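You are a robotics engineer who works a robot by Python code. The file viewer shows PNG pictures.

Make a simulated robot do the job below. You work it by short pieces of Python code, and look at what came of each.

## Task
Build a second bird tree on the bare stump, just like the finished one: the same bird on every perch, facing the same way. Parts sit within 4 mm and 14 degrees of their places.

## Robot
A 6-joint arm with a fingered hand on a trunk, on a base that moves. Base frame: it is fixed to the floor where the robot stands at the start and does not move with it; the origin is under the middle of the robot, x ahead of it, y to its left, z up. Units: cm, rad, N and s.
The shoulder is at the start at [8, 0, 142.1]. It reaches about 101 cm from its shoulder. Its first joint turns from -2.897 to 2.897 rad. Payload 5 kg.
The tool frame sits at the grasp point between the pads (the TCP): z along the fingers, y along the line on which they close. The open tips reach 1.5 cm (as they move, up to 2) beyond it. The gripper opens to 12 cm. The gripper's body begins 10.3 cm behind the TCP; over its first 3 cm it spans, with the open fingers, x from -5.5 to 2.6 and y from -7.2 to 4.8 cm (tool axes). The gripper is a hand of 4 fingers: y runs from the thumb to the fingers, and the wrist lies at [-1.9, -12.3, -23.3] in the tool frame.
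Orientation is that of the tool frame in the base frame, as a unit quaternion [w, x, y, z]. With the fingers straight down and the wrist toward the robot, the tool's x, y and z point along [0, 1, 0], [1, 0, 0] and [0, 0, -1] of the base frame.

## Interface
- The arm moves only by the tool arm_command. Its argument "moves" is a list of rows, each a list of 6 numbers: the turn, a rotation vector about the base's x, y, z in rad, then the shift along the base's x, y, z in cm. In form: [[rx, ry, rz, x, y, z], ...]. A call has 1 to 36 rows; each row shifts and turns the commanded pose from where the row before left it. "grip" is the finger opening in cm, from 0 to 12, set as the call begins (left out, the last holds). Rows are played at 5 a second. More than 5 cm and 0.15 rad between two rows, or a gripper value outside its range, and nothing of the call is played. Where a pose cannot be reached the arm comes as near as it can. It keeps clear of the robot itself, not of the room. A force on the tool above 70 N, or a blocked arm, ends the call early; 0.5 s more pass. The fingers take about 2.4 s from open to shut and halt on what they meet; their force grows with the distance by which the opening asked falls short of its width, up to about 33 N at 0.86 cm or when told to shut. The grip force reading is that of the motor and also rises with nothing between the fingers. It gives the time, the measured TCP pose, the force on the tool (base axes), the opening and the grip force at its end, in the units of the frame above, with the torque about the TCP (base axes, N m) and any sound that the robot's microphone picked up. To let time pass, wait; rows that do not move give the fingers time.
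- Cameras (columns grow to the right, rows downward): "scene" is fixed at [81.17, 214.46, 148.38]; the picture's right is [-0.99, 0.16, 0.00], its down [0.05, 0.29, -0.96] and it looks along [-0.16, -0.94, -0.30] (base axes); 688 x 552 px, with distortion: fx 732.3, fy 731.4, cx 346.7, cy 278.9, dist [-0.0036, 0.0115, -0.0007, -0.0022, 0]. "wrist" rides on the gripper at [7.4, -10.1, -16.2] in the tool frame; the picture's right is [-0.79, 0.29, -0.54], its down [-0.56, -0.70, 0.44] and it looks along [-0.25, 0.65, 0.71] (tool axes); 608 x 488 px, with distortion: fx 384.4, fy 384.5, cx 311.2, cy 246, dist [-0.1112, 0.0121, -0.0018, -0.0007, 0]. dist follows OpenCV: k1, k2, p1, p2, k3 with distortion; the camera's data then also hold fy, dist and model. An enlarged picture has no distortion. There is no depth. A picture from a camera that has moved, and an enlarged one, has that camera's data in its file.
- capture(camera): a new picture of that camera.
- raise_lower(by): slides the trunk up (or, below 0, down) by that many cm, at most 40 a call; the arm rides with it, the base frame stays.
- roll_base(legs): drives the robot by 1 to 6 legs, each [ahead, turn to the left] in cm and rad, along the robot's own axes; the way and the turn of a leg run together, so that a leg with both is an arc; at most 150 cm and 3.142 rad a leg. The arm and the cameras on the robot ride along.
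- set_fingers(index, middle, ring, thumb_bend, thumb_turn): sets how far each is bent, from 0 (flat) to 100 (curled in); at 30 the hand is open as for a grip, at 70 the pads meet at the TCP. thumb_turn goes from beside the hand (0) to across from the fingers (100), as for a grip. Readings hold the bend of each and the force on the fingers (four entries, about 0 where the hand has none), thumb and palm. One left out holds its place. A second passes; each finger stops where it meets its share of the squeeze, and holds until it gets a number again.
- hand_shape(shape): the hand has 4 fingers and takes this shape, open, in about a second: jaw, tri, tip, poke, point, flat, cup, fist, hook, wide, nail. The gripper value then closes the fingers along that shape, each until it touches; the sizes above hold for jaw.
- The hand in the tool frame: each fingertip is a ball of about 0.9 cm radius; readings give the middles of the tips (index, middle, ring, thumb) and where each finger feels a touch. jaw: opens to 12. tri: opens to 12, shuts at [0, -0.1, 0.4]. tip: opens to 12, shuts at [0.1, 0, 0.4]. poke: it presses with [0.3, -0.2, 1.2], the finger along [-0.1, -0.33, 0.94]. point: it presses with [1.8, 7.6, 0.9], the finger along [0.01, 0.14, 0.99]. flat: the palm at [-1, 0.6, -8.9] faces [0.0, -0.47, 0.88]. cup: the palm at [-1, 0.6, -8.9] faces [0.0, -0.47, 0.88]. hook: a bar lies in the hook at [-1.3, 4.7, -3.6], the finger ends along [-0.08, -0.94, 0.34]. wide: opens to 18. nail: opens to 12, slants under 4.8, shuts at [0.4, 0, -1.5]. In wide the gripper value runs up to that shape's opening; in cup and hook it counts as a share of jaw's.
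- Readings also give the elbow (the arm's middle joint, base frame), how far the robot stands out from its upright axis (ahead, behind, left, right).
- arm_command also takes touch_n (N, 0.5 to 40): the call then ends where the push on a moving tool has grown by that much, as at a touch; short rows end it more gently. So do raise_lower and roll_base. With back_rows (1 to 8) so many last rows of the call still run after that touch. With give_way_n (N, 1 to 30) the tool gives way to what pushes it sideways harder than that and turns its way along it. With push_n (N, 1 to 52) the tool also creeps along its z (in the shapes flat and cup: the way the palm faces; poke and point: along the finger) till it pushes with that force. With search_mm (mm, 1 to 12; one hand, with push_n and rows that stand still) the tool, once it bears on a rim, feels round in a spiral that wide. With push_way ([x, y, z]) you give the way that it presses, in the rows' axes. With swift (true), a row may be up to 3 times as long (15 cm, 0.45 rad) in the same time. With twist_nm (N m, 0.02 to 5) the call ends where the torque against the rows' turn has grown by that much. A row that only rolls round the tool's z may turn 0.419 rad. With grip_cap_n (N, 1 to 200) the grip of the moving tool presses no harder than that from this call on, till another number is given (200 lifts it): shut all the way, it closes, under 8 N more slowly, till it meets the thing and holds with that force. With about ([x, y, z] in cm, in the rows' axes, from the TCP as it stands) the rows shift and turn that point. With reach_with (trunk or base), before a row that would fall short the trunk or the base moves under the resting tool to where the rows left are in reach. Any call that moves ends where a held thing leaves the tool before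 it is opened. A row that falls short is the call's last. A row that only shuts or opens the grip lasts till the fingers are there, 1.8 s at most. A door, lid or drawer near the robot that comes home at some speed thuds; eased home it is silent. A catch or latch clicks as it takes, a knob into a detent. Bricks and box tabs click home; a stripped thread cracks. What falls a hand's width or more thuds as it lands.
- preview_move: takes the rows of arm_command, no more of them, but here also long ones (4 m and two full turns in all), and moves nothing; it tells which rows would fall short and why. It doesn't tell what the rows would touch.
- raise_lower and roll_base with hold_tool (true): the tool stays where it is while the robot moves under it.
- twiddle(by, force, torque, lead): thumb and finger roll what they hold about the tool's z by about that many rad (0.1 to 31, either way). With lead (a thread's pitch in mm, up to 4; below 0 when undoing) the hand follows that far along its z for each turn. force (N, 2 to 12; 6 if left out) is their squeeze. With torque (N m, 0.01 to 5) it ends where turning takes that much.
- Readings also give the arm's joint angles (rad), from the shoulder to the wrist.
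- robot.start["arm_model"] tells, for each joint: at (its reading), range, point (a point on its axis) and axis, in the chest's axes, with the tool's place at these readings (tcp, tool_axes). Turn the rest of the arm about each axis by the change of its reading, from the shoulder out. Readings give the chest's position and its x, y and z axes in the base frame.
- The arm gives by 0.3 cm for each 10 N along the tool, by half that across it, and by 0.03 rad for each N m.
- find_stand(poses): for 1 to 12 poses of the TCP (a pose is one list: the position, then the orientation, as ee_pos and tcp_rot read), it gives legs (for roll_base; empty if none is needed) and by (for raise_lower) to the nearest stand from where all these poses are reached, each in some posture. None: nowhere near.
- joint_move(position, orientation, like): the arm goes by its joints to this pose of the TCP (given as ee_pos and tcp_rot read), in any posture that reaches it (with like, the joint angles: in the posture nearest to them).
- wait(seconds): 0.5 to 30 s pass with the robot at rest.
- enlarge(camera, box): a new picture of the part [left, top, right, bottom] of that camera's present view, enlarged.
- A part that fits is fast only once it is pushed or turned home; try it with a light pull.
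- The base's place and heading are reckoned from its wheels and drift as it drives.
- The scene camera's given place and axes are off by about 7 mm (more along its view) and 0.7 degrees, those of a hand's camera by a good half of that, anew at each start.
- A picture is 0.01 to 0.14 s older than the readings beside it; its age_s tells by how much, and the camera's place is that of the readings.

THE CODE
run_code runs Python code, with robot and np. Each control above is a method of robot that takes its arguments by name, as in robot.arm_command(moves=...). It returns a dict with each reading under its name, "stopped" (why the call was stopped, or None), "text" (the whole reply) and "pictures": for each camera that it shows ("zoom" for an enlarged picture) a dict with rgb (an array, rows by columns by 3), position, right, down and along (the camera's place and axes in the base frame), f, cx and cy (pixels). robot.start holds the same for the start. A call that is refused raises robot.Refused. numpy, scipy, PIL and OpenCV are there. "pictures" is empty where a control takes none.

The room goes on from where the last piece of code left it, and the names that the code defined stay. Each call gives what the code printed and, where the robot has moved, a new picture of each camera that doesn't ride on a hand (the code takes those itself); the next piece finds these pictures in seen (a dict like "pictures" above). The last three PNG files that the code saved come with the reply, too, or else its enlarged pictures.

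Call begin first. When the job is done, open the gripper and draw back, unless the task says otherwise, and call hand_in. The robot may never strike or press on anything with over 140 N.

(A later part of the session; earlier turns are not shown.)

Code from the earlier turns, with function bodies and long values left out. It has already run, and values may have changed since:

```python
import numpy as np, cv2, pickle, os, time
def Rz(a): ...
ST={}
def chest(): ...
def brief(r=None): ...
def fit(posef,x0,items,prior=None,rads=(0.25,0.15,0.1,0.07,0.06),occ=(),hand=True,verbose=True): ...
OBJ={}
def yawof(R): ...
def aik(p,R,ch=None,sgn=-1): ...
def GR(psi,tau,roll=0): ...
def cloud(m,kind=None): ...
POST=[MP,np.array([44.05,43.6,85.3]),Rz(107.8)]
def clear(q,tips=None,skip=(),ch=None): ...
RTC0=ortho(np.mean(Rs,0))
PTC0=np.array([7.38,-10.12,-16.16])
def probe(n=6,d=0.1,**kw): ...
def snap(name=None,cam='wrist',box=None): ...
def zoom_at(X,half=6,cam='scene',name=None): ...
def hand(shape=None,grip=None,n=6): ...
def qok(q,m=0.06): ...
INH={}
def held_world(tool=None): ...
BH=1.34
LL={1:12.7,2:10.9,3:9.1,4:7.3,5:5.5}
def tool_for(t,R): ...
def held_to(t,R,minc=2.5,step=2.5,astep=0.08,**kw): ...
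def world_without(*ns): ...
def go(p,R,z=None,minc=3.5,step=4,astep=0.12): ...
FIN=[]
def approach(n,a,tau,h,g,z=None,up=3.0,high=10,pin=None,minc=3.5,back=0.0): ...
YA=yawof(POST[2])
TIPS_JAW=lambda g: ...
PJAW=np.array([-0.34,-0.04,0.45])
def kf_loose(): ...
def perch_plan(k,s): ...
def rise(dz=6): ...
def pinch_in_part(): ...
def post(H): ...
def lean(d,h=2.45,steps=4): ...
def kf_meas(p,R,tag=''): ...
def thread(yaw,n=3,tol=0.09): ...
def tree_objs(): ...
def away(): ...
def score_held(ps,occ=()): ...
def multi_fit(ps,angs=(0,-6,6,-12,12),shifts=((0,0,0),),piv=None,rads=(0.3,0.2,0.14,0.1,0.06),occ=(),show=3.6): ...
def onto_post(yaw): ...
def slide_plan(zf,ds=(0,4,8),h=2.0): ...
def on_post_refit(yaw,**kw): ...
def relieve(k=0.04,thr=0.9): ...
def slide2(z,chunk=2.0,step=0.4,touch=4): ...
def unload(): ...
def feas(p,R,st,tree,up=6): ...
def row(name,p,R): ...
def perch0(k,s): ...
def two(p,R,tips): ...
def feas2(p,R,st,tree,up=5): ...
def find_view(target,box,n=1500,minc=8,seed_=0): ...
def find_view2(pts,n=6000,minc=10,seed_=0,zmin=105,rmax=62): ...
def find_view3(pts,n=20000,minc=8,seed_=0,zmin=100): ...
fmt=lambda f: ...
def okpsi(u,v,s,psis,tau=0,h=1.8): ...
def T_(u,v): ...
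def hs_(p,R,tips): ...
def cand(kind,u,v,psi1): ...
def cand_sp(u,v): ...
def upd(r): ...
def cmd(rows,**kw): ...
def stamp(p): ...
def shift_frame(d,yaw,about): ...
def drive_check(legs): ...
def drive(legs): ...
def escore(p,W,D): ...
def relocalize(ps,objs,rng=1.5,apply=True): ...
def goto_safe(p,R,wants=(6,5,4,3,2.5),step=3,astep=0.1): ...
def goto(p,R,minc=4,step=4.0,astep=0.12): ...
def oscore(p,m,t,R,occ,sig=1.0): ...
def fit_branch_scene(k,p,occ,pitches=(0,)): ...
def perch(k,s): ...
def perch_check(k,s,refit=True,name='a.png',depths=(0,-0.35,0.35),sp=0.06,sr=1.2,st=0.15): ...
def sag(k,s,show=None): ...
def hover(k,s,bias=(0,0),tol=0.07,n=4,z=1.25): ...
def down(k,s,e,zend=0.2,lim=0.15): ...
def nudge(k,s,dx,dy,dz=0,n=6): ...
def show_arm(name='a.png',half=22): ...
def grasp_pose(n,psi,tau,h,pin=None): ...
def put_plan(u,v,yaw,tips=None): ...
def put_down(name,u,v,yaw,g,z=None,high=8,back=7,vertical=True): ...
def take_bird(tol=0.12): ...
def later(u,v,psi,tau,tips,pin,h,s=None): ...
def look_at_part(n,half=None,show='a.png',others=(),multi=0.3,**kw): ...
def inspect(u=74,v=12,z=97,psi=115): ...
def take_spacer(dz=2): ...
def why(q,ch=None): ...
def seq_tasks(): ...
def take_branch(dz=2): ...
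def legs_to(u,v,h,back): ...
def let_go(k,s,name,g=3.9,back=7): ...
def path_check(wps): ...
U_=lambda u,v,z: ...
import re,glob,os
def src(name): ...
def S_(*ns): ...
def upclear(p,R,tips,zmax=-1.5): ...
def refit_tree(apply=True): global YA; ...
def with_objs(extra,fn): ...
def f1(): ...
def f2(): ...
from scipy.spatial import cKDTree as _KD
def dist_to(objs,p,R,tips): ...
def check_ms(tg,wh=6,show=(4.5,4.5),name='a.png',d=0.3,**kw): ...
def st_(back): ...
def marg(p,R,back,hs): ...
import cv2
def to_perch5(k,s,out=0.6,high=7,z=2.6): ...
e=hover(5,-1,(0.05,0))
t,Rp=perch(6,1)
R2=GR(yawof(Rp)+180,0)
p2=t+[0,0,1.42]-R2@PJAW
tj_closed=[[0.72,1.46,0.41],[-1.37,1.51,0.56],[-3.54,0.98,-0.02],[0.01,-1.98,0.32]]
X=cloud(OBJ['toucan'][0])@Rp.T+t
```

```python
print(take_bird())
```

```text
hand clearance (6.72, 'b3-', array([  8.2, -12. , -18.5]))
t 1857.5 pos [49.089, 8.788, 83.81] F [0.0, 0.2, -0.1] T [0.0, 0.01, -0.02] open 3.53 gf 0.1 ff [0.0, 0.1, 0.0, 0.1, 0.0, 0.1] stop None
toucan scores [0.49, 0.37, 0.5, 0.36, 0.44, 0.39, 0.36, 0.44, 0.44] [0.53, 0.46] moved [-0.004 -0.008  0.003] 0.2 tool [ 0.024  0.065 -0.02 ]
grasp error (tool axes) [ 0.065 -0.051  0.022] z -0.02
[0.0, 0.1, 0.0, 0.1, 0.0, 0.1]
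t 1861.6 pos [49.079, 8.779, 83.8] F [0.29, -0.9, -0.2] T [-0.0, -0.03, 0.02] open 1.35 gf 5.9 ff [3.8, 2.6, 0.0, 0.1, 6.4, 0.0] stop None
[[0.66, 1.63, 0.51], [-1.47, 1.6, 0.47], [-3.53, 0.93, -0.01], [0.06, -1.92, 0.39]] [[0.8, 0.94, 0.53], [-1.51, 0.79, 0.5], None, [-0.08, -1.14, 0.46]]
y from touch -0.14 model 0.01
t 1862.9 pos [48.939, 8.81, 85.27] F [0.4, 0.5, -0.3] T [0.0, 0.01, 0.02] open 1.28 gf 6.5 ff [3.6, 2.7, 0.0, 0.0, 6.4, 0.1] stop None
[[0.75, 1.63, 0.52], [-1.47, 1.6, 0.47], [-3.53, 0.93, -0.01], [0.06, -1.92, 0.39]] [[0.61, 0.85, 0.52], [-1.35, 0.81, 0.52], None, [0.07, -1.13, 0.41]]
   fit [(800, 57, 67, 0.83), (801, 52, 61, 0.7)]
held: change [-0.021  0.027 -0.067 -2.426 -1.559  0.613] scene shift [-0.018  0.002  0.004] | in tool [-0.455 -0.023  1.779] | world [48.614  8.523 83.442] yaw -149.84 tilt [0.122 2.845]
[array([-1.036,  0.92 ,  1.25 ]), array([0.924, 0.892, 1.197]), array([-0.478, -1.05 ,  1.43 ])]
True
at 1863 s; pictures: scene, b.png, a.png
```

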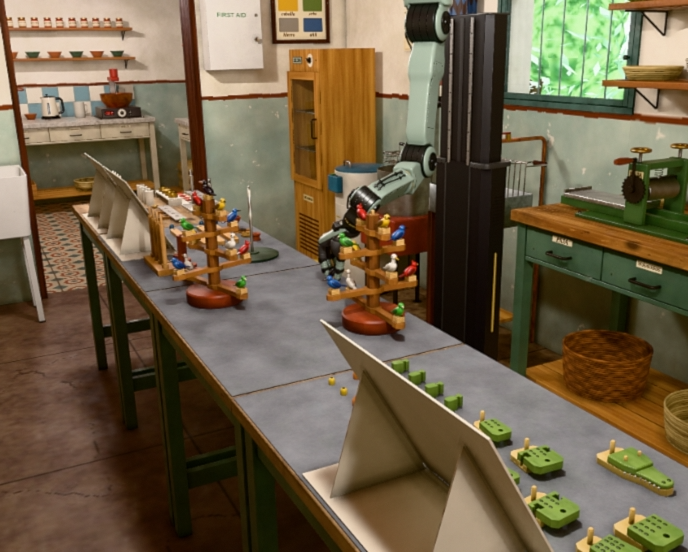

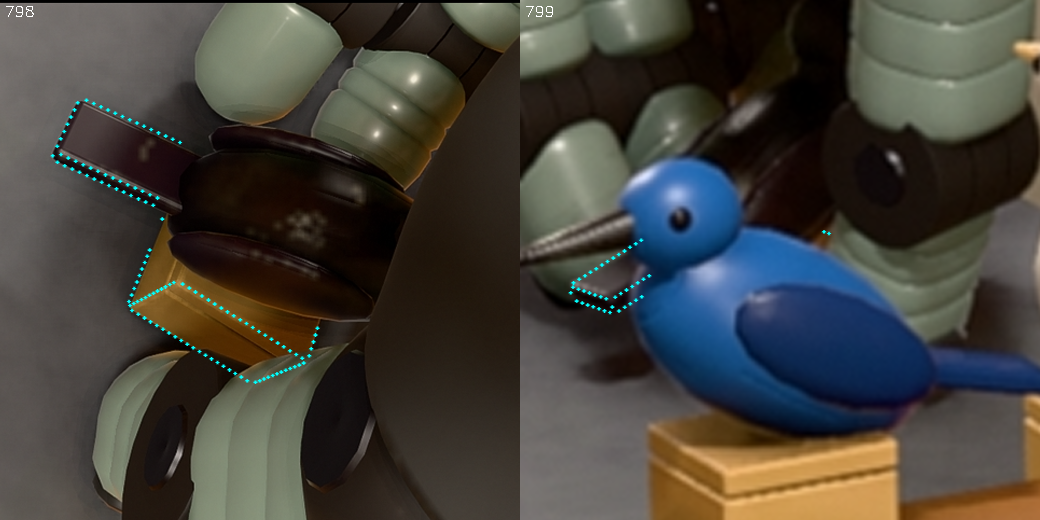

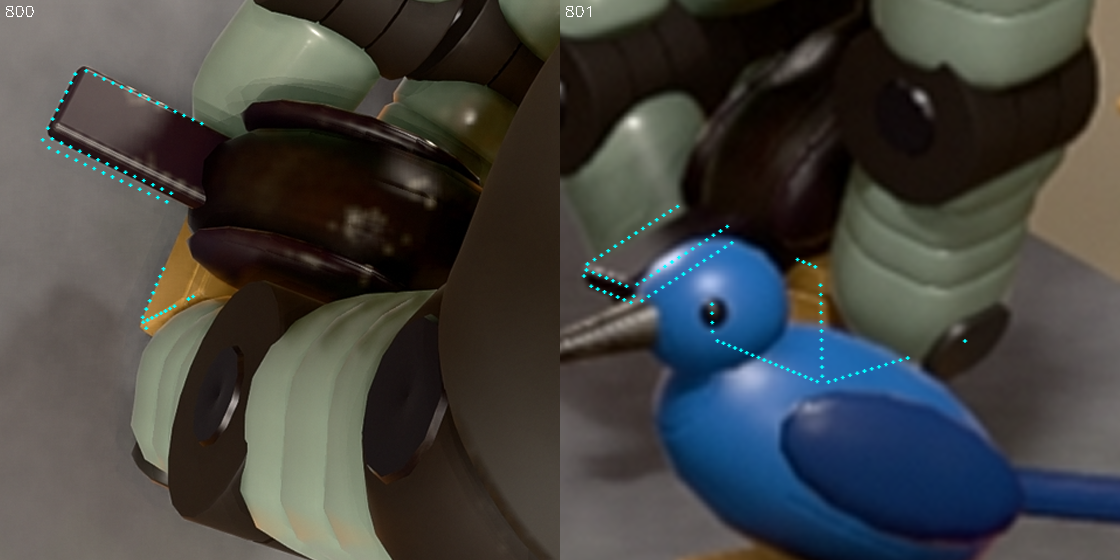

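```python
rise(6);inspect(60,2,100,125)
t,R=held_world();ps=[zoom_at(t+[0,0,1],4,'wrist'),zoom_at(t,10)]
multi_fit(ps,angs=(0,3,-3),shifts=((0,0,0),(0.1,0,0),(0.05,-0.05,-0.12)),rads=(0.2,0.14,0.1,0.06),occ=list(OBJ.values()),show=3.6);print(ST['finger forces'],INH['t'])
perch_plan(6,1)
```

```text
path clearance 7.5 [array([ 56.,  20., 100.])]
[(np.float64(0.64), 0), (np.float64(0.63), 0.3), (np.float64(0.56), -0.3)] [-0.   -0.02  0.02  3.15 -0.15  0.84 -0.04 -0.   -0.02] [-0.461 -0.093  1.8  ] [array([-1.051,  0.975,  1.335]), array([0.992, 0.877, 1.32 ]), array([-0.409, -1.032,  1.331])]
[(np.float64(0.76), 3, (0.05, -0.05, -0.12)), (np.float64(0.75), 0, (0.05, -0.05, -0.12)), (np.float64(0.75), 0, (0.1, 0, 0)), (np.float64(0.74), 0, (0, 0, 0)), (np.float64(0.74), -3, (0.05, -0.05, -0.12)), (np.float64(0.74), -3, (0, 0, 0)), (np.float64(0.74), -3, (0.1, 0, 0)), (np.float64(0.74), 3, (0.1, 0, 0)), (np.float64(0.74), 3, (0, 0, 0))]
world [56.434 19.944 98.224] yaw -57.9 tilt [3.04  2.352] eff tau 0.2 [array([-1.133,  1.   ,  1.418]), array([0.912, 0.963, 1.452]), array([-0.431, -0.984,  1.324])]
[3.7, 2.5, 0.0, 0.0, 6.3, 0.1] [-0.475 -0.227  1.852]
psi 110 hand [(0.5, 's5'), (1.63, 'post'), (3.83, 'post'), (7.68, 'post')]
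trunk (155.7, 20.3, 0.22)
at 1872 s; pictures: scene, a.png
```

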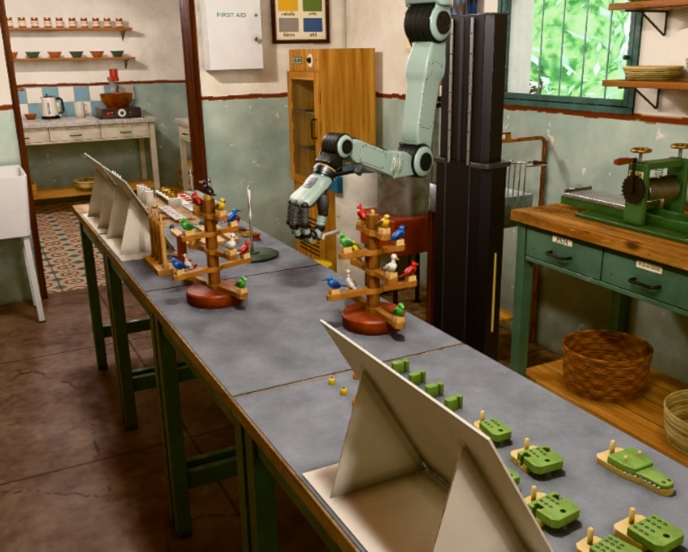

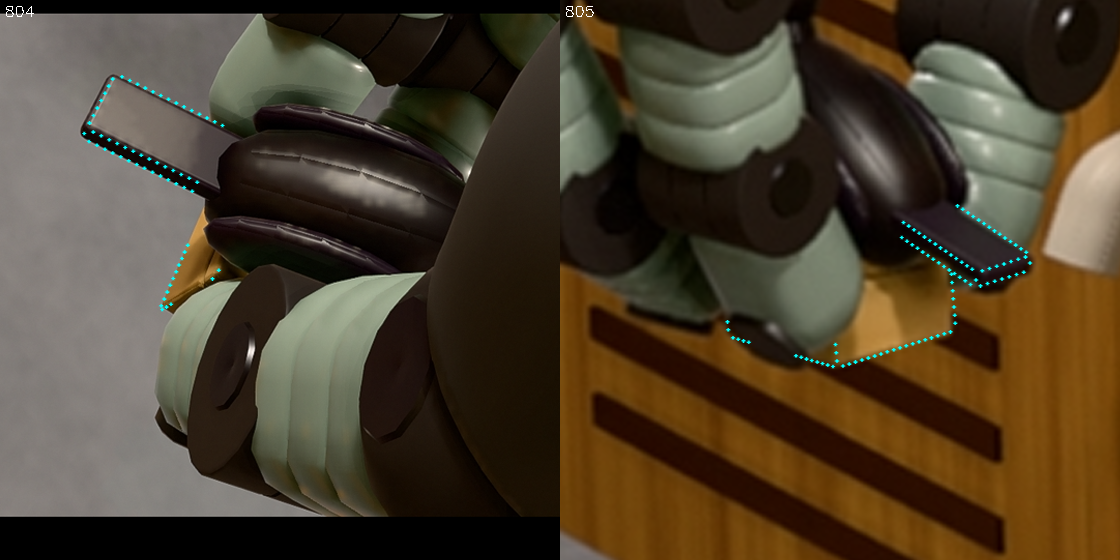

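```python
tp,Rp=perch(6,1)
p,B=tool_for(tp+[0,0,6.5],Rp);go(p,B,155.7,minc=2.5,step=2.5,astep=0.1);kf_loose();probe(2)
held_to(tp+[0,0,2.6],Rp,minc=0.3,step=1.0);kf_loose();probe(4)
ps=check_ms([POST,OBJ['s5'],OBJ['L5']],wh=6,show=(4,3.5),sr=2,sp=0.08,d=0.25);print(INH['t'],pinch_in_part())
```

```text
path clearance 9.1 [array([ 55.,  40., 124.]), array([ 44.,  44., 119.])]
[(0.67, [-0.32, -0.08]), (0.36, [0.01, -0.31]), (0.67, [-0.33, -0.08]), (0.67, [-0.35, -0.08]), (0.67, [-0.33, -0.08])] 
 offset [-0.323 -0.077 27.778] yaw -73.1 tilt [-0.7 -0.4]
[-0.455 -0.197  1.85 ] [array([-1.203,  0.997,  1.421]), array([0.93 , 0.989, 1.453]), array([-0.416, -0.971,  1.449])]
at 1881 s; pictures: scene, a.png
```

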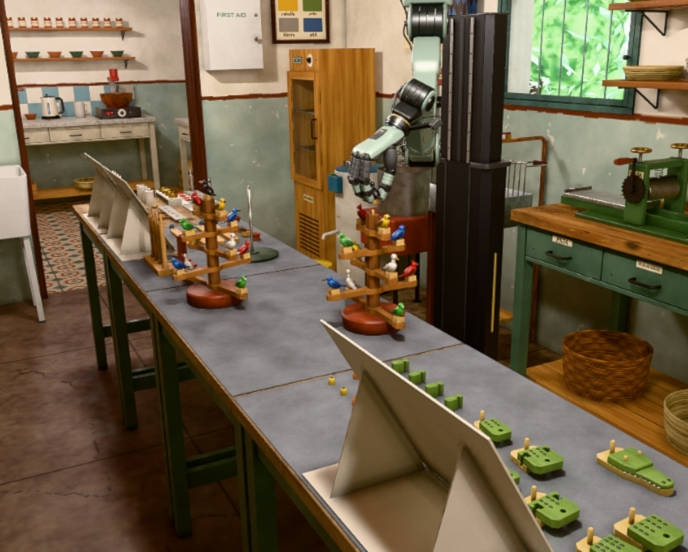

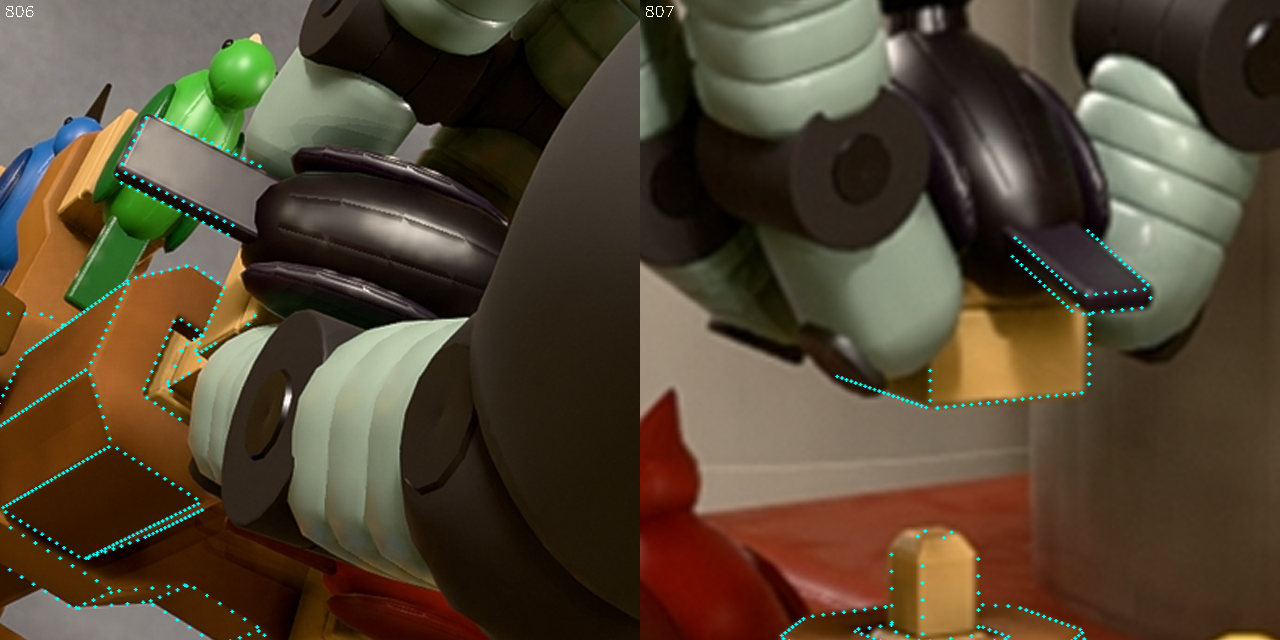

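```python
held_to(tp+[0,0,1.65],Rp,minc=None,step=0.4,astep=0.03);cmd([[0]*6]*2)
for i in range(4):
    ps=check_ms([POST,OBJ['s5'],OBJ['L5']],wh=6,show=(4,3.5),sr=1.5,sp=0.06,d=0.12)
    e=held_world()[0]-tp
    if np.linalg.norm(e[:2])<0.06: break
    cmd([[0,0,0,-0.7*e[0],-0.7*e[1],0]]+[[0]*6]*3)
print(INH['t'])
```

```text
[(0.64, [-0.05, 0.1]), (0.65, [-0.06, 0.09]), (0.64, [-0.05, 0.1]), (0.64, [-0.05, 0.1]), (0.65, [-0.06, 0.09])] 
 offset [-0.052  0.097 26.718] yaw -72.3 tilt [-0.4  0. ]
[(0.64, [0.07, 0.1]), (0.64, [0.07, 0.1]), (0.65, [0.07, 0.1]), (0.65, [0.07, 0.1]), (0.65, [0.07, 0.09])] 
 offset [ 0.074  0.097 26.684] yaw -72.0 tilt [-0.5 -0.1]
[(0.64, [-0.08, -0.05]), (0.64, [-0.08, -0.05]), (0.64, [-0.08, -0.05]), (0.64, [-0.08, -0.05]), (0.64, [-0.08, -0.05])] 
 offset [-0.076 -0.048 26.79 ] yaw -72.2 tilt [-0.7  0.1]
[(0.66, [0.03, -0.05]), (0.66, [0.03, -0.05]), (0.66, [0.03, -0.05]), (0.66, [0.03, -0.04]), (0.66, [0.03, -0.05])] 
 offset [ 0.031 -0.046 26.876] yaw -72.3 tilt [-1.   0.1]
[-0.423 -0.173  1.769]
at 1885 s; pictures: scene, a.png
```

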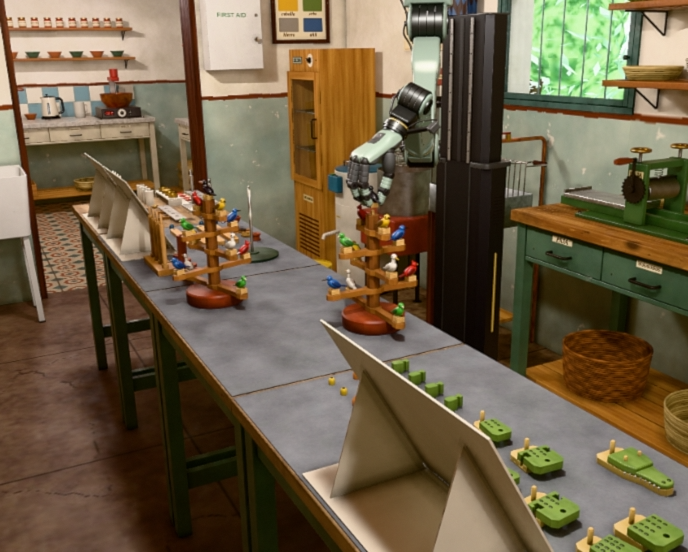

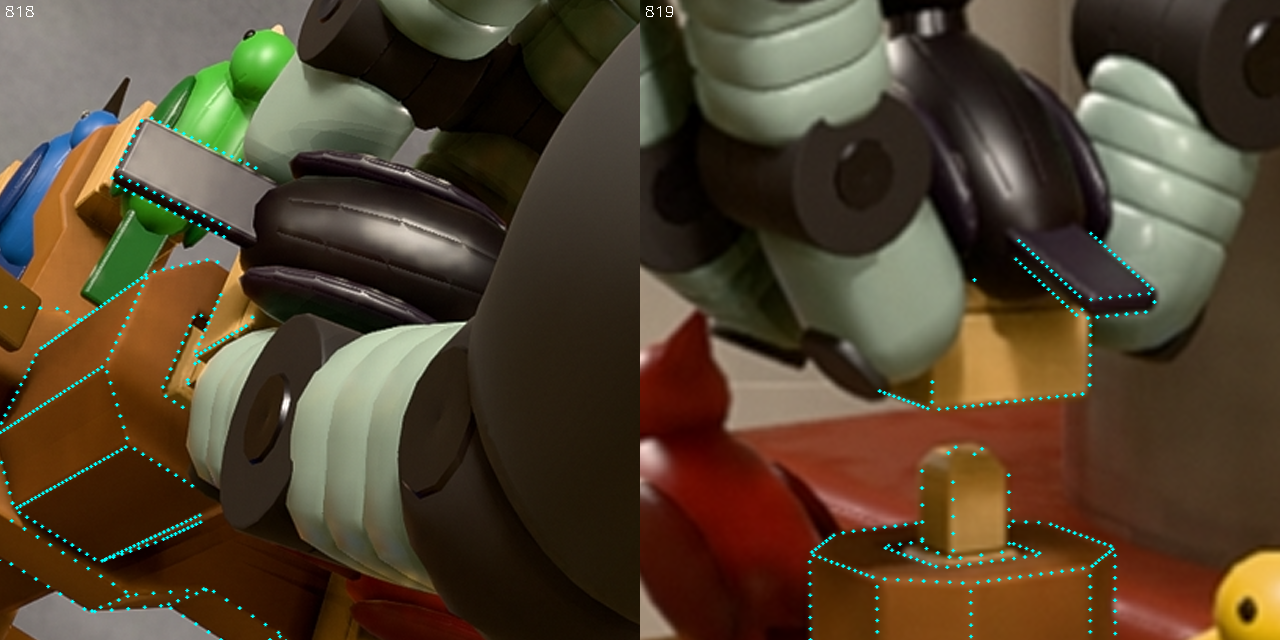

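```python
z=(held_world()[0]-tp)[2];cmd([[0,0,0,-0.015,0.025,1.35-z]]+[[0]*6]*3)
okk=True
for i in range(7):
    r=cmd([[0,0,0,0,0,-0.15]]+[[0]*6]*5);print('z %.2f'%(held_world()[0]-tp)[2],'F',r['mean force'],r['finger forces'])
    if r['mean force'][2]>0.9 or np.linalg.norm(r['mean force'][:2])>1.5: okk=False;break
ps=check_ms([POST,OBJ['s5'],OBJ['L5']],wh=6,show=(4,3.5),sr=3,sp=0.1,d=0.12);print(okk,INH['t'])
```

```text
z 1.19 F [0.03, -0.03, -0.01] [4.3, 2.2, 0.0, 0.0, 6.5, 0.1]
z 1.04 F [-0.44, 0.09, 0.5] [4.2, 2.2, 0.0, 0.0, 6.8, 0.0]
z 0.89 F [-0.76, -0.18, 0.13] [3.7, 3.1, 0.0, 0.0, 7.0, 0.0]
z 0.74 F [0.0, 0.26, -0.28] [3.7, 2.6, 0.0, 0.1, 6.3, 0.0]
z 0.58 F [-0.52, -0.31, 0.14] [3.7, 1.9, 0.0, 0.1, 6.2, 0.1]
z 0.43 F [-0.22, -0.29, -0.22] [3.8, 2.0, 0.1, 0.0, 6.1, 0.0]
z 0.28 F [-0.37, -0.05, 0.08] [3.8, 2.0, 0.0, 0.0, 6.0, 0.1]
[(0.64, [0.0, -0.06]), (0.64, [0.01, -0.05]), (0.64, [0.0, -0.06]), (0.64, [0.0, -0.06]), (0.64, [0.0, -0.06])] 
 offset [ 0.003 -0.057 25.215] yaw -72.8 tilt [-1.5  0.3]
True [-0.463 -0.219  1.806]
at 1895 s; pictures: scene, a.png
```

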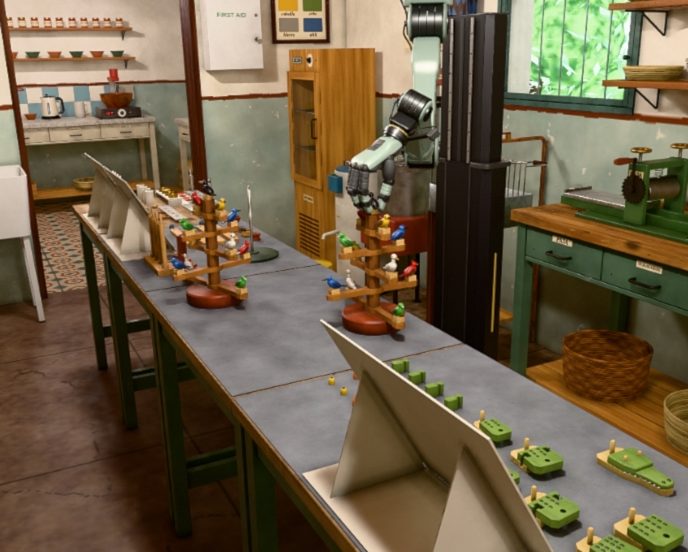

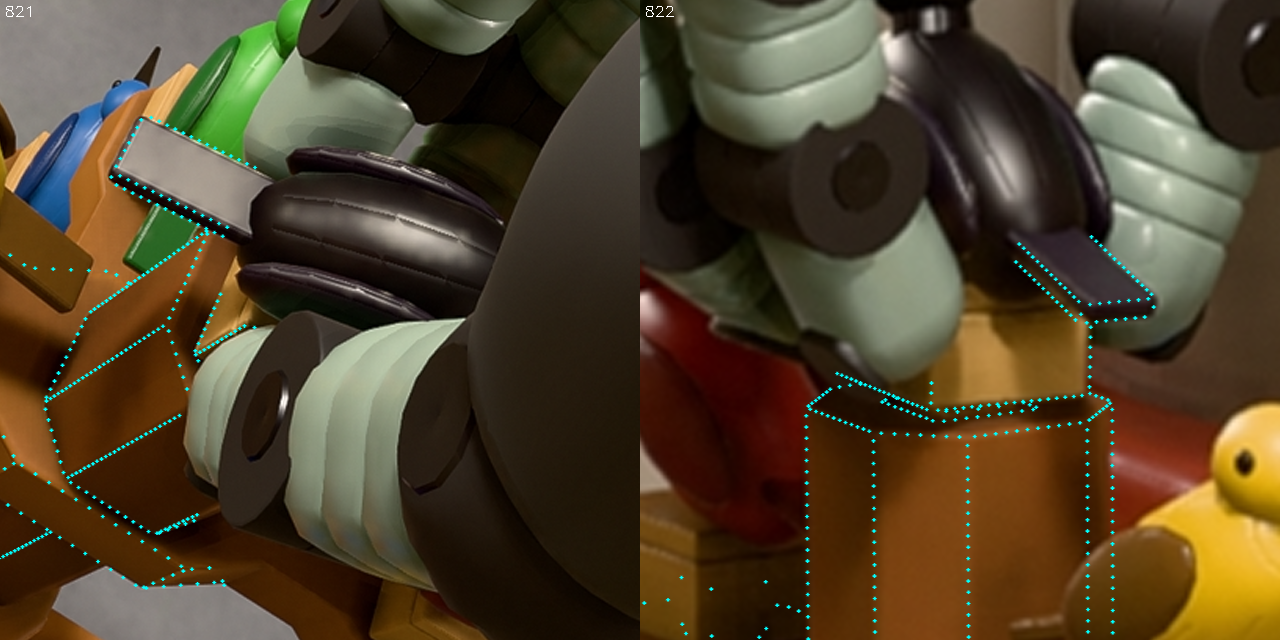

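```python
nudge(6,1,0,0,-0.1);let_go(6,1,'top',g=3.9)
```

```text
z 0.05 F perch [-0.3  0.  -0.2] sag 
hand jaw 3.57 [57.0, 57.0, 57.0, 58.0, 100.0] [[0.83, 2.95, 0.47], [-1.42, 2.84, 0.56], [-3.48, 2.96, -0.03], [0.04, -3.05, 0.32]]
t 1901.8 pos [44.313, 43.831, 120.0] F [0.2, 0.5, -0.4] T [0.03, -0.01, -0.01] open 3.57 gf 0.0 ff [0.1, 0.0, 0.0, 0.1, 0.1, 0.1] stop None
top scores [0.79] [0.78, 0.81] moved [ 0.014 -0.022  0.059] 1.4 tool [-0.016  0.02   0.212]
seated at [0.026 0.007 0.059] dyaw 1.4
at 1902 s; pictures: scene, a.png
```

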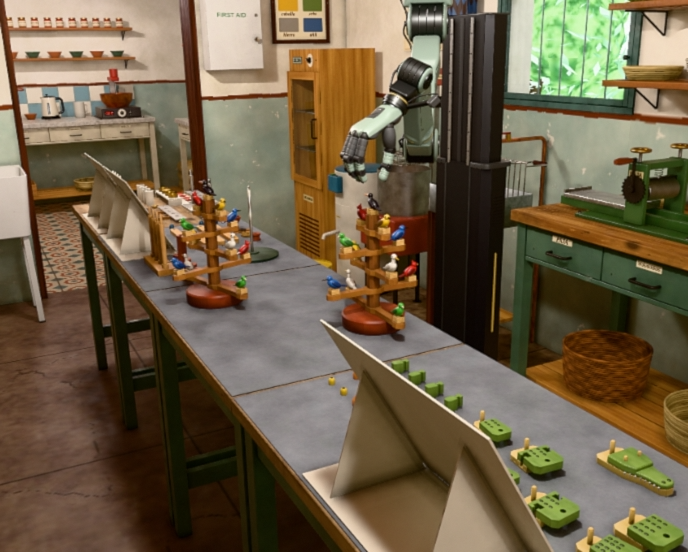

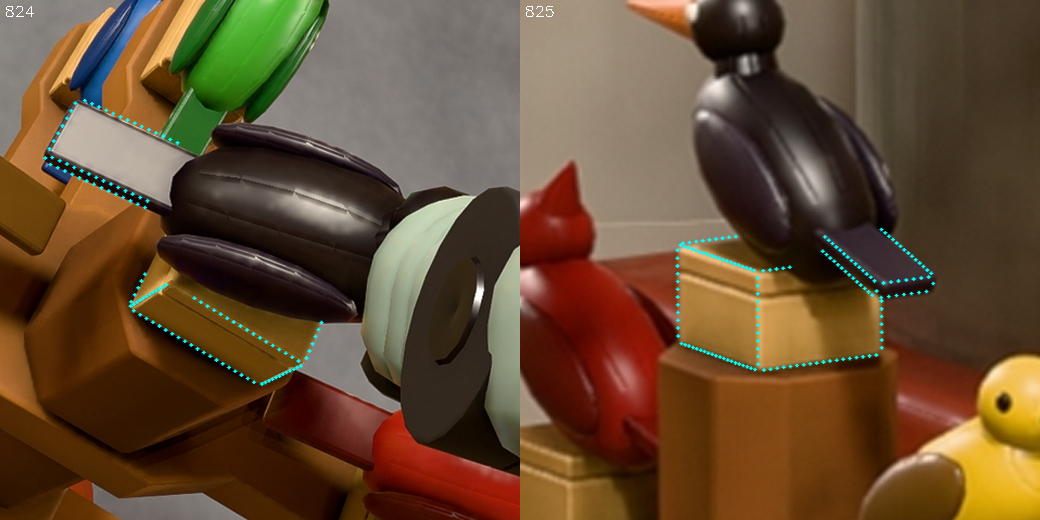

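```python
cp,cR=chest()
goto(np.r_[cp[:2],0]+cR@[54,2,120], cR@GR(90,0),minc=3.5);print(clear(ST['joint angles']))
FP=FIN[0][1]
pa=zoom_at(FP+[0,0,13],21);pb=zoom_at(POST[1]+[0,0,13],21)
from PIL import Image
Image.fromarray(np.hstack([cv2.resize(p['rgb'],None,fx=1.3,fy=1.3,interpolation=cv2.INTER_CUBIC) for p in (pa,pb)])).save('a.png')
for nm,z in (('b.png',21),('c.png',6)):
    pa=zoom_at(FP+[0,0,z],14.5);pb=zoom_at(POST[1]+[0,0,z],14.5)
    Image.fromarray(np.hstack([p['rgb'] for p in (pa,pb)])).save(nm)
```

```text
path clearance 99.0 [array([ 48.,  36., 124.]), array([ 56.,  10., 120.])]
(18.672837977052346, 'parts')
at 1905 s; pictures: scene, a.png, b.png, c.png
```

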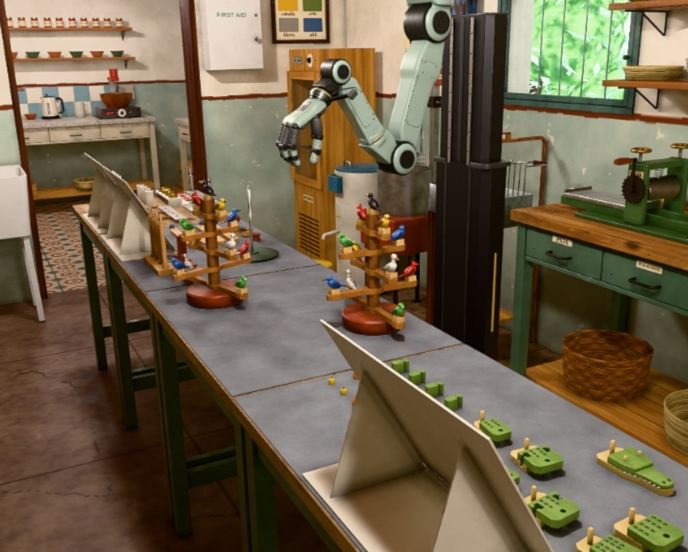

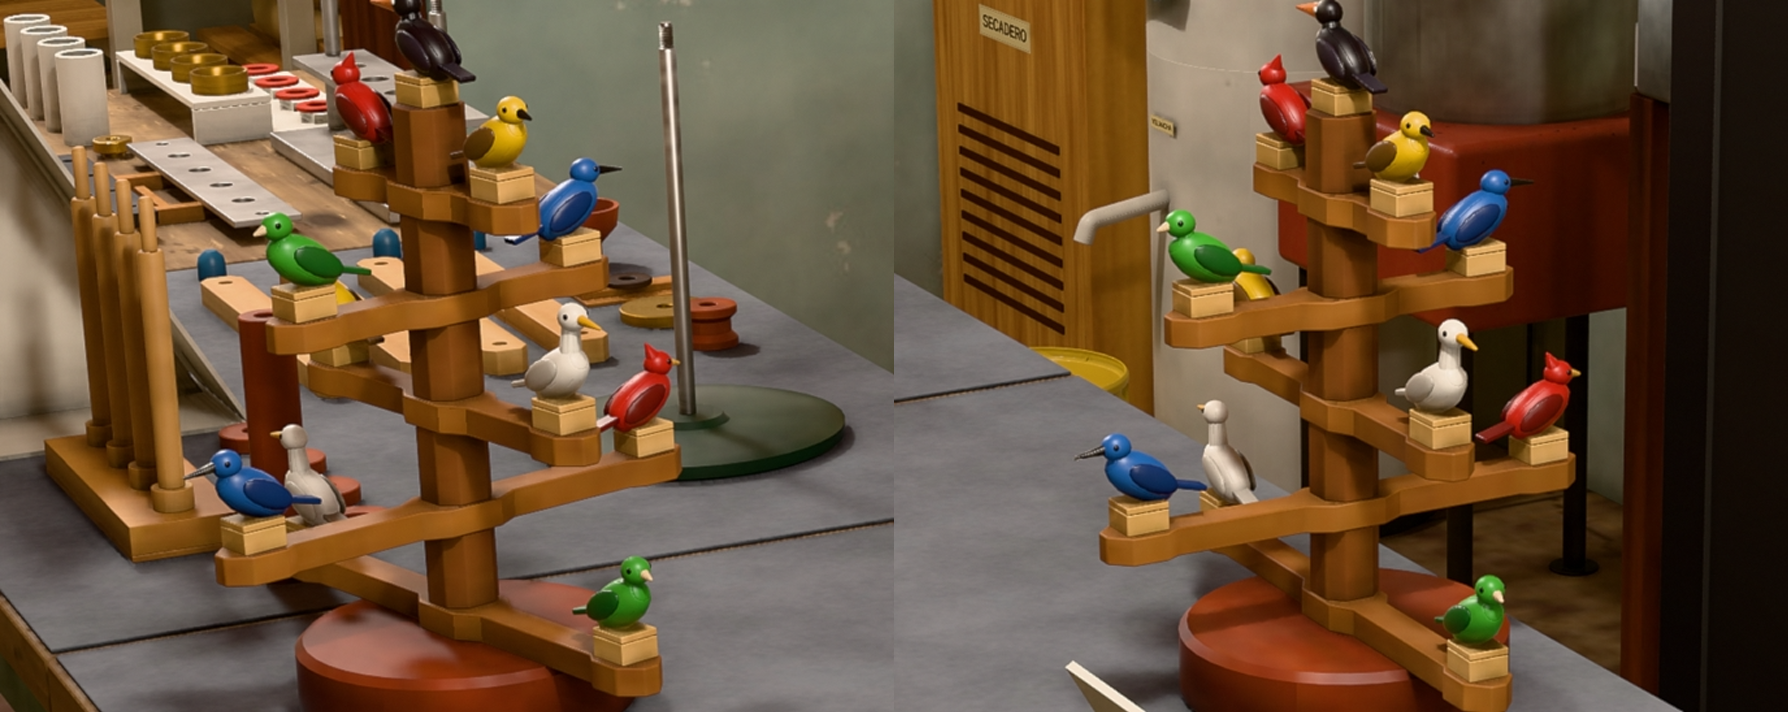

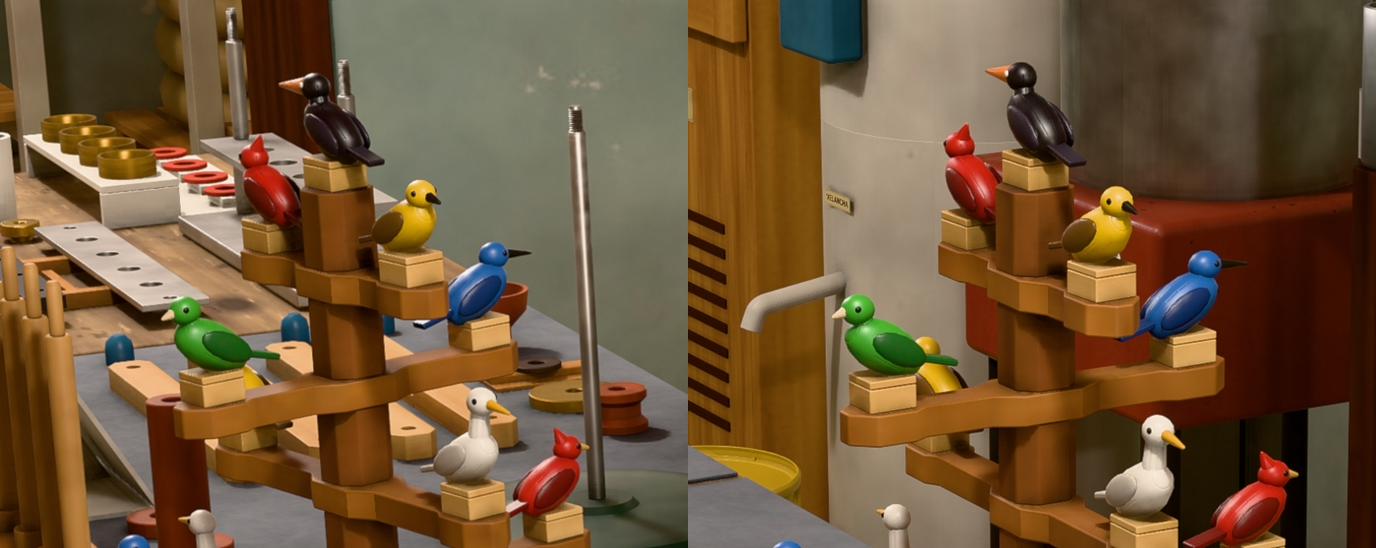

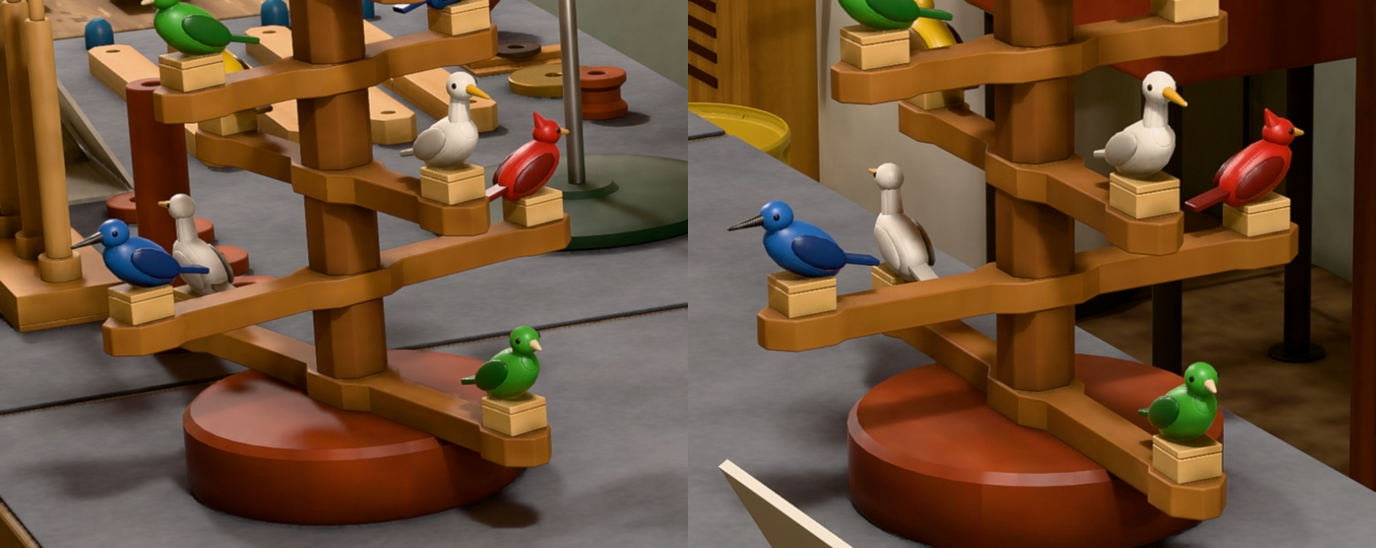

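```python
refit_tree(True)
def nominal(k):
    if k=='top': return POST[1]+[0,0,25.03],YA+180
    l=int(k[1])
    if k[0]=='L': return POST[1]+[0,0,5*(l-1)],YA+90*((l+1)%2)
    if k[0]=='s': return POST[1]+[0,0,5*(l-1)+1.4],None
    y=YA+90*((l+1)%2)+(0 if k[2]=='+' else 180);return POST[1]+Rz(y)@np.array([LL[l],0,5*(l-1)+BH]),y
for k in sorted(OBJ):
    if k=='post': continue
    m,t,R=OBJ[k];tn,yn=nominal(k);p=zoom_at(t+[0,0,1],14 if k[0]=='L' else 8);occ=[o for kk,o in OBJ.items() if kk!=k]
    def posef(x,kk): return t+[x[0],x[1],x[2]],Rz(x[3])@R
    x=fit(posef,[0,0,0,0],[(p,m)],prior=lambda x:np.r_[x[0]/0.3,x[1]/0.03,x[2]/0.3,x[3]/4],rads=(0.3,0.2,0.12,0.07),occ=occ,verbose=False);t2,R2=posef(x,0);sc=oscore(p,m,t2,R2,occ)
    per=360 if k[0] in 'bt' else 180 if k[0]=='L' else 90;dy=(yawof(R2)-(YA if yn is None else yn)+per/2)%per-per/2
    print(k,'off mm',(10*(t2-tn)).round(1),'dyaw %.1f'%dy,'score',sc and round(sc,2))
s0=robot.start['pictures']['scene']['rgb'].astype(float);s1=robot.capture(camera='scene')['pictures']['scene']['rgb'].astype(float)
d=cv2.GaussianBlur(np.abs(s0-s1).max(2),(0,0),0.8)
Image.fromarray(np.hstack([s0.astype(np.uint8),s1.astype(np.uint8),np.repeat(np.clip(d*4,0,255).astype(np.uint8)[...,None],3,2)])).save('a.png')
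```

```text
tree moved [-0.011  0.048  0.073] ['post', 'L1', 's1', 'b1+', 'b1-', 'L2', 's2', 'L3', 's3', 'b3-', 'b3+', 'b2-', 'b2+', 'L4', 's4', 'b4+', 'b4-', 'L5', 's5', 'b5+', 'b5-', 'top']
L1 off mm [ 0.2  0.  -0. ] dyaw -0.8 score 0.73
L2 off mm [ 0.1 -0.2  0.4] dyaw -0.6 score 0.68
L3 off mm [ 0.1 -0.2  0.2] dyaw -0.4 score 0.67
L4 off mm [ 0.4 -0.3  0.5] dyaw -0.4 score 0.62
L5 off mm [ 0.2 -0.1  0.4] dyaw 0.3 score 0.63
b1+ off mm [1.9 0.6 0.9] dyaw -3.8 score 0.76
b1- off mm [-1.5 -0.1  1.3] dyaw -3.3 score 0.84
b2+ off mm [0.2 1.2 1.5] dyaw 2.9 score 0.75
b2- off mm [ 0.8 -1.2  0.6] dyaw -0.1 score 0.79
b3+ off mm [ 0.5 -0.3  1.1] dyaw -1.4 score 0.81
b3- off mm [ 0.4 -1.6  0.6] dyaw 1.3 score 0.73
b4+ off mm [0.7 0.4 1.2] dyaw 2.0 score 0.76
b4- off mm [ 1.4 -0.9  0.8] dyaw -0.2 score 0.76
b5+ off mm [-0.1 -0.   1.6] dyaw 2.4 score 0.83
b5- off mm [0.4 0.3 1.6] dyaw 3.0 score 0.76
s1 off mm [ 0.3 -0.   0.3] dyaw 0.5 score 0.53
s2 off mm [ 0.2 -0.   0.3] dyaw 1.1 score 0.53
s3 off mm [0.4 0.2 0.4] dyaw 0.8 score 0.5
s4 off mm [0.4 0.  0.6] dyaw 1.2 score 0.42
s5 off mm [ 0.7 -0.1  0.7] dyaw 2.2 score 0.58
top off mm [ 0.2 -0.2  1. ] dyaw 0.5 score 0.77
at 1905 s; pictures: none, as the robot has not moved
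```

```python
print(os.getcwd())
Image.fromarray(np.hstack([s0.astype(np.uint8),s1.astype(np.uint8)])).save('cmp.png')
Image.fromarray(cv2.resize(np.repeat(np.clip(d*4,0,255).astype(np.uint8)[...,None],3,2),None,fx=1.5,fy=1.5)).save('diff.png')
```

```text
/workdir/runs/start0
at 1905 s; pictures: cmp.png, diff.png
```

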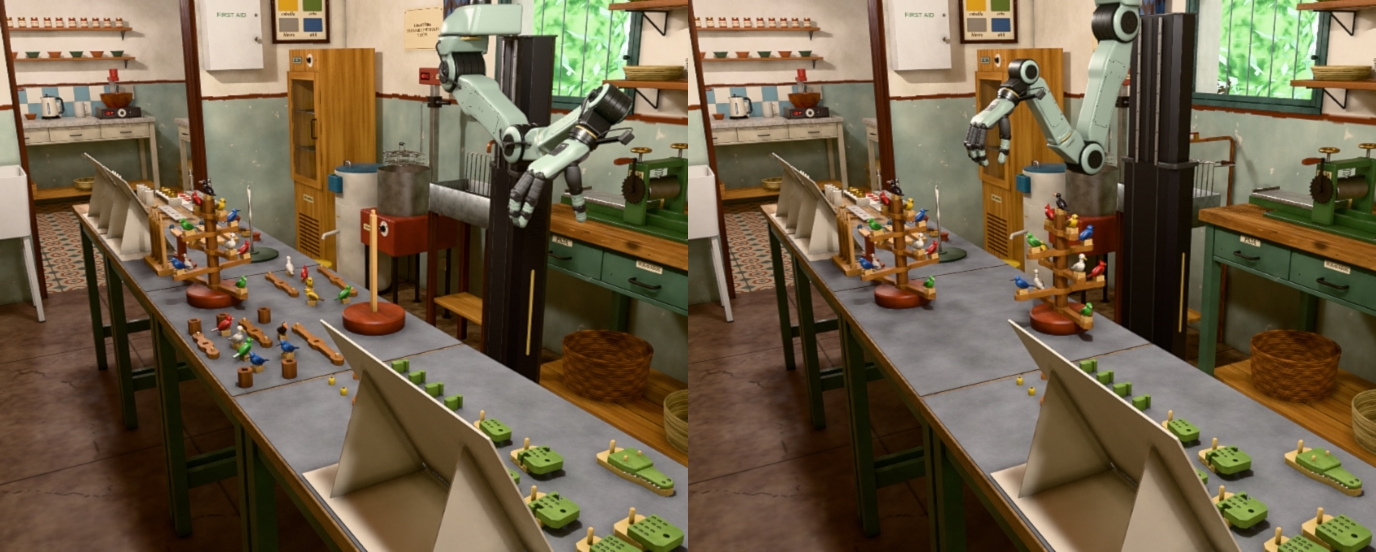

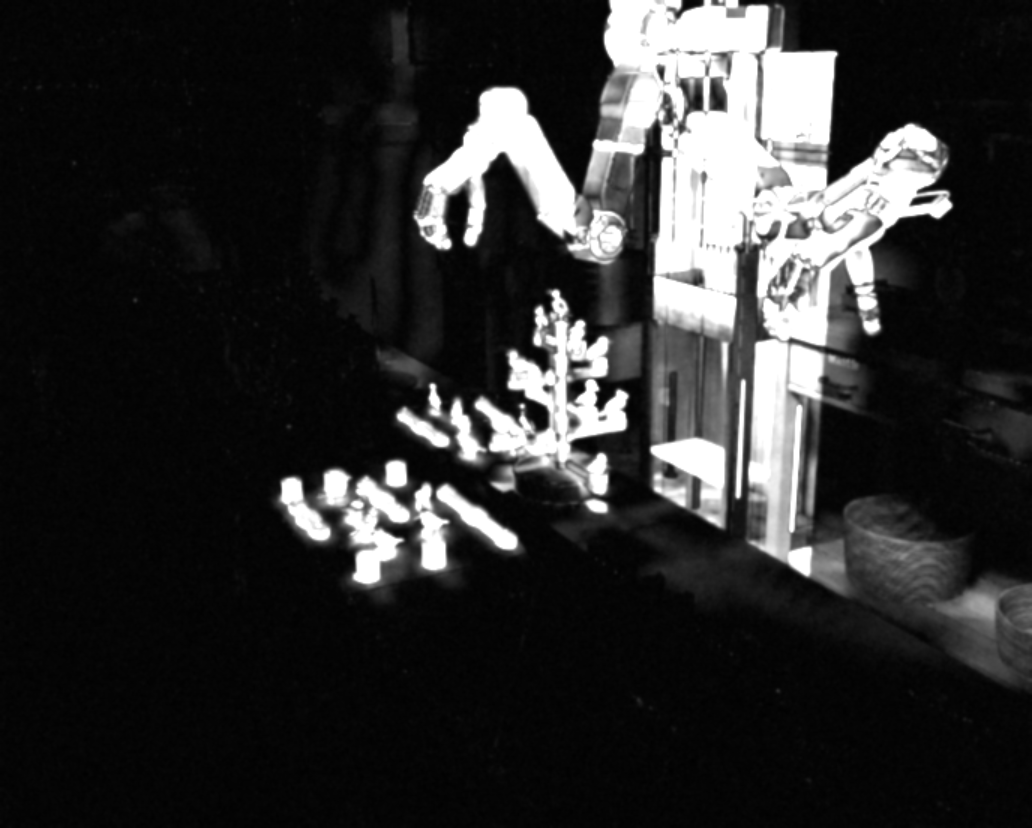

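```python
world_without()
best=None
for x_ in (54,58,62):
  for y_ in (-6,-2,2,6):
    for psi in (70,80,90):
        p=np.array([x_,y_,118.]);R=GR(psi,0);q=aik(p,R)
        if not qok(q,0.12): continue
        c=clear(q)[0];C=R@RTC0;v=C.T@(FP+[0,0,14]-(p+R@PTC0));u_=v[:2]/v[2]*384+[311,246]
        if c>10: 
            s=np.linalg.norm(u_-[150,220])
            if best is None or s<best[0]: best=(s,p,psi,c,u_)
print(best)
goto(best[1],GR(best[2],0),minc=6);probe(2)
pw=snap();pz=zoom_at(FP+[0,0,14],22,'wrist')
Image.fromarray(np.hstack([cv2.resize(p['rgb'],(912,732),interpolation=cv2.INTER_CUBIC) for p in (pw,pz)])).save('w1.png')
```

```text
(np.float64(68.10669020922205), array([ 62.,   2., 118.]), 80, 15.569959395643581, array([148.257, 151.916]))
path clearance 15.5 [array([ 62.,   2., 118.])]
at 1908 s; pictures: scene, w1.png
```

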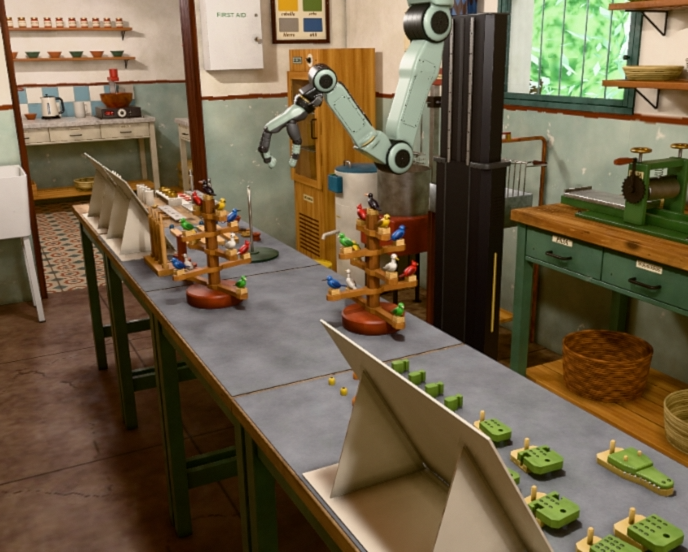

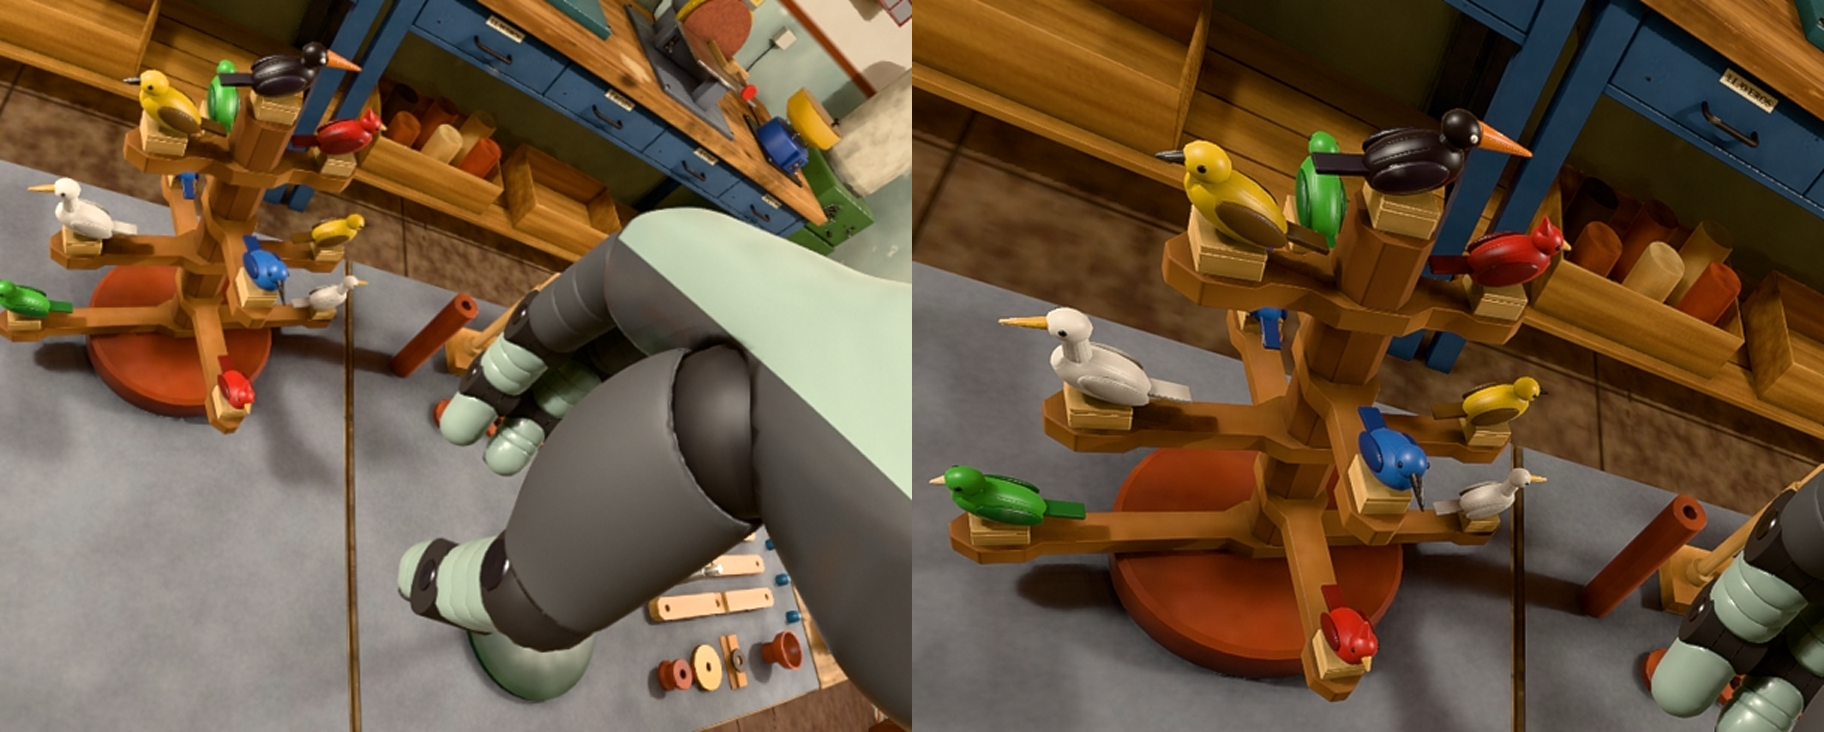

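```python
cp,cR=chest()
best=None
for d_ in (44,48,52):
  for s_ in (-8,-4,0):
    for z_ in (118,122):
        p=np.r_[cp[:2],0]+cR@[d_,s_,z_];R=cR@GR(90,0);q=aik(p,R)
        if qok(q,0.1):
            c=clear(q,TIPS_JAW(12))[0]
            if best is None or c>best[0]: best=(c,p,R)
print(best[:2])
goto(best[1],best[2],minc=6);hand(grip=12,n=12,) ;upd(robot.wait(seconds=3));brief();print(clear(ST['joint angles']))
pa=zoom_at(FP+[0,0,14],23);pb=zoom_at(POST[1]+[0,0,14],23)
Image.fromarray(np.hstack([p['rgb'] for p in (pa,pb)])).save('final.png')
```

```text
(16.0478772219253, array([ 55.155,   7.616, 117.995]))
path clearance 15.5 [array([ 55.,   8., 118.])]
hand jaw 11.42 [30.0, 30.0, 30.0, 33.0, 97.0] [[0.8, 6.7, 0.38], [-1.36, 6.89, 0.5], [-3.63, 6.98, -0.05], [0.02, -6.99, 0.23]]
t 1919.9 pos [54.988, 7.557, 117.99] F [0.0, 0.1, -0.2] T [0.01, 0.04, 0.0] open 11.42 gf 0.1 ff [0.1, 0.0, 0.0, 0.0, 0.1, 0.0] stop None
(16.147694460408083, 'parts')
at 1920 s; pictures: scene, final.png
```

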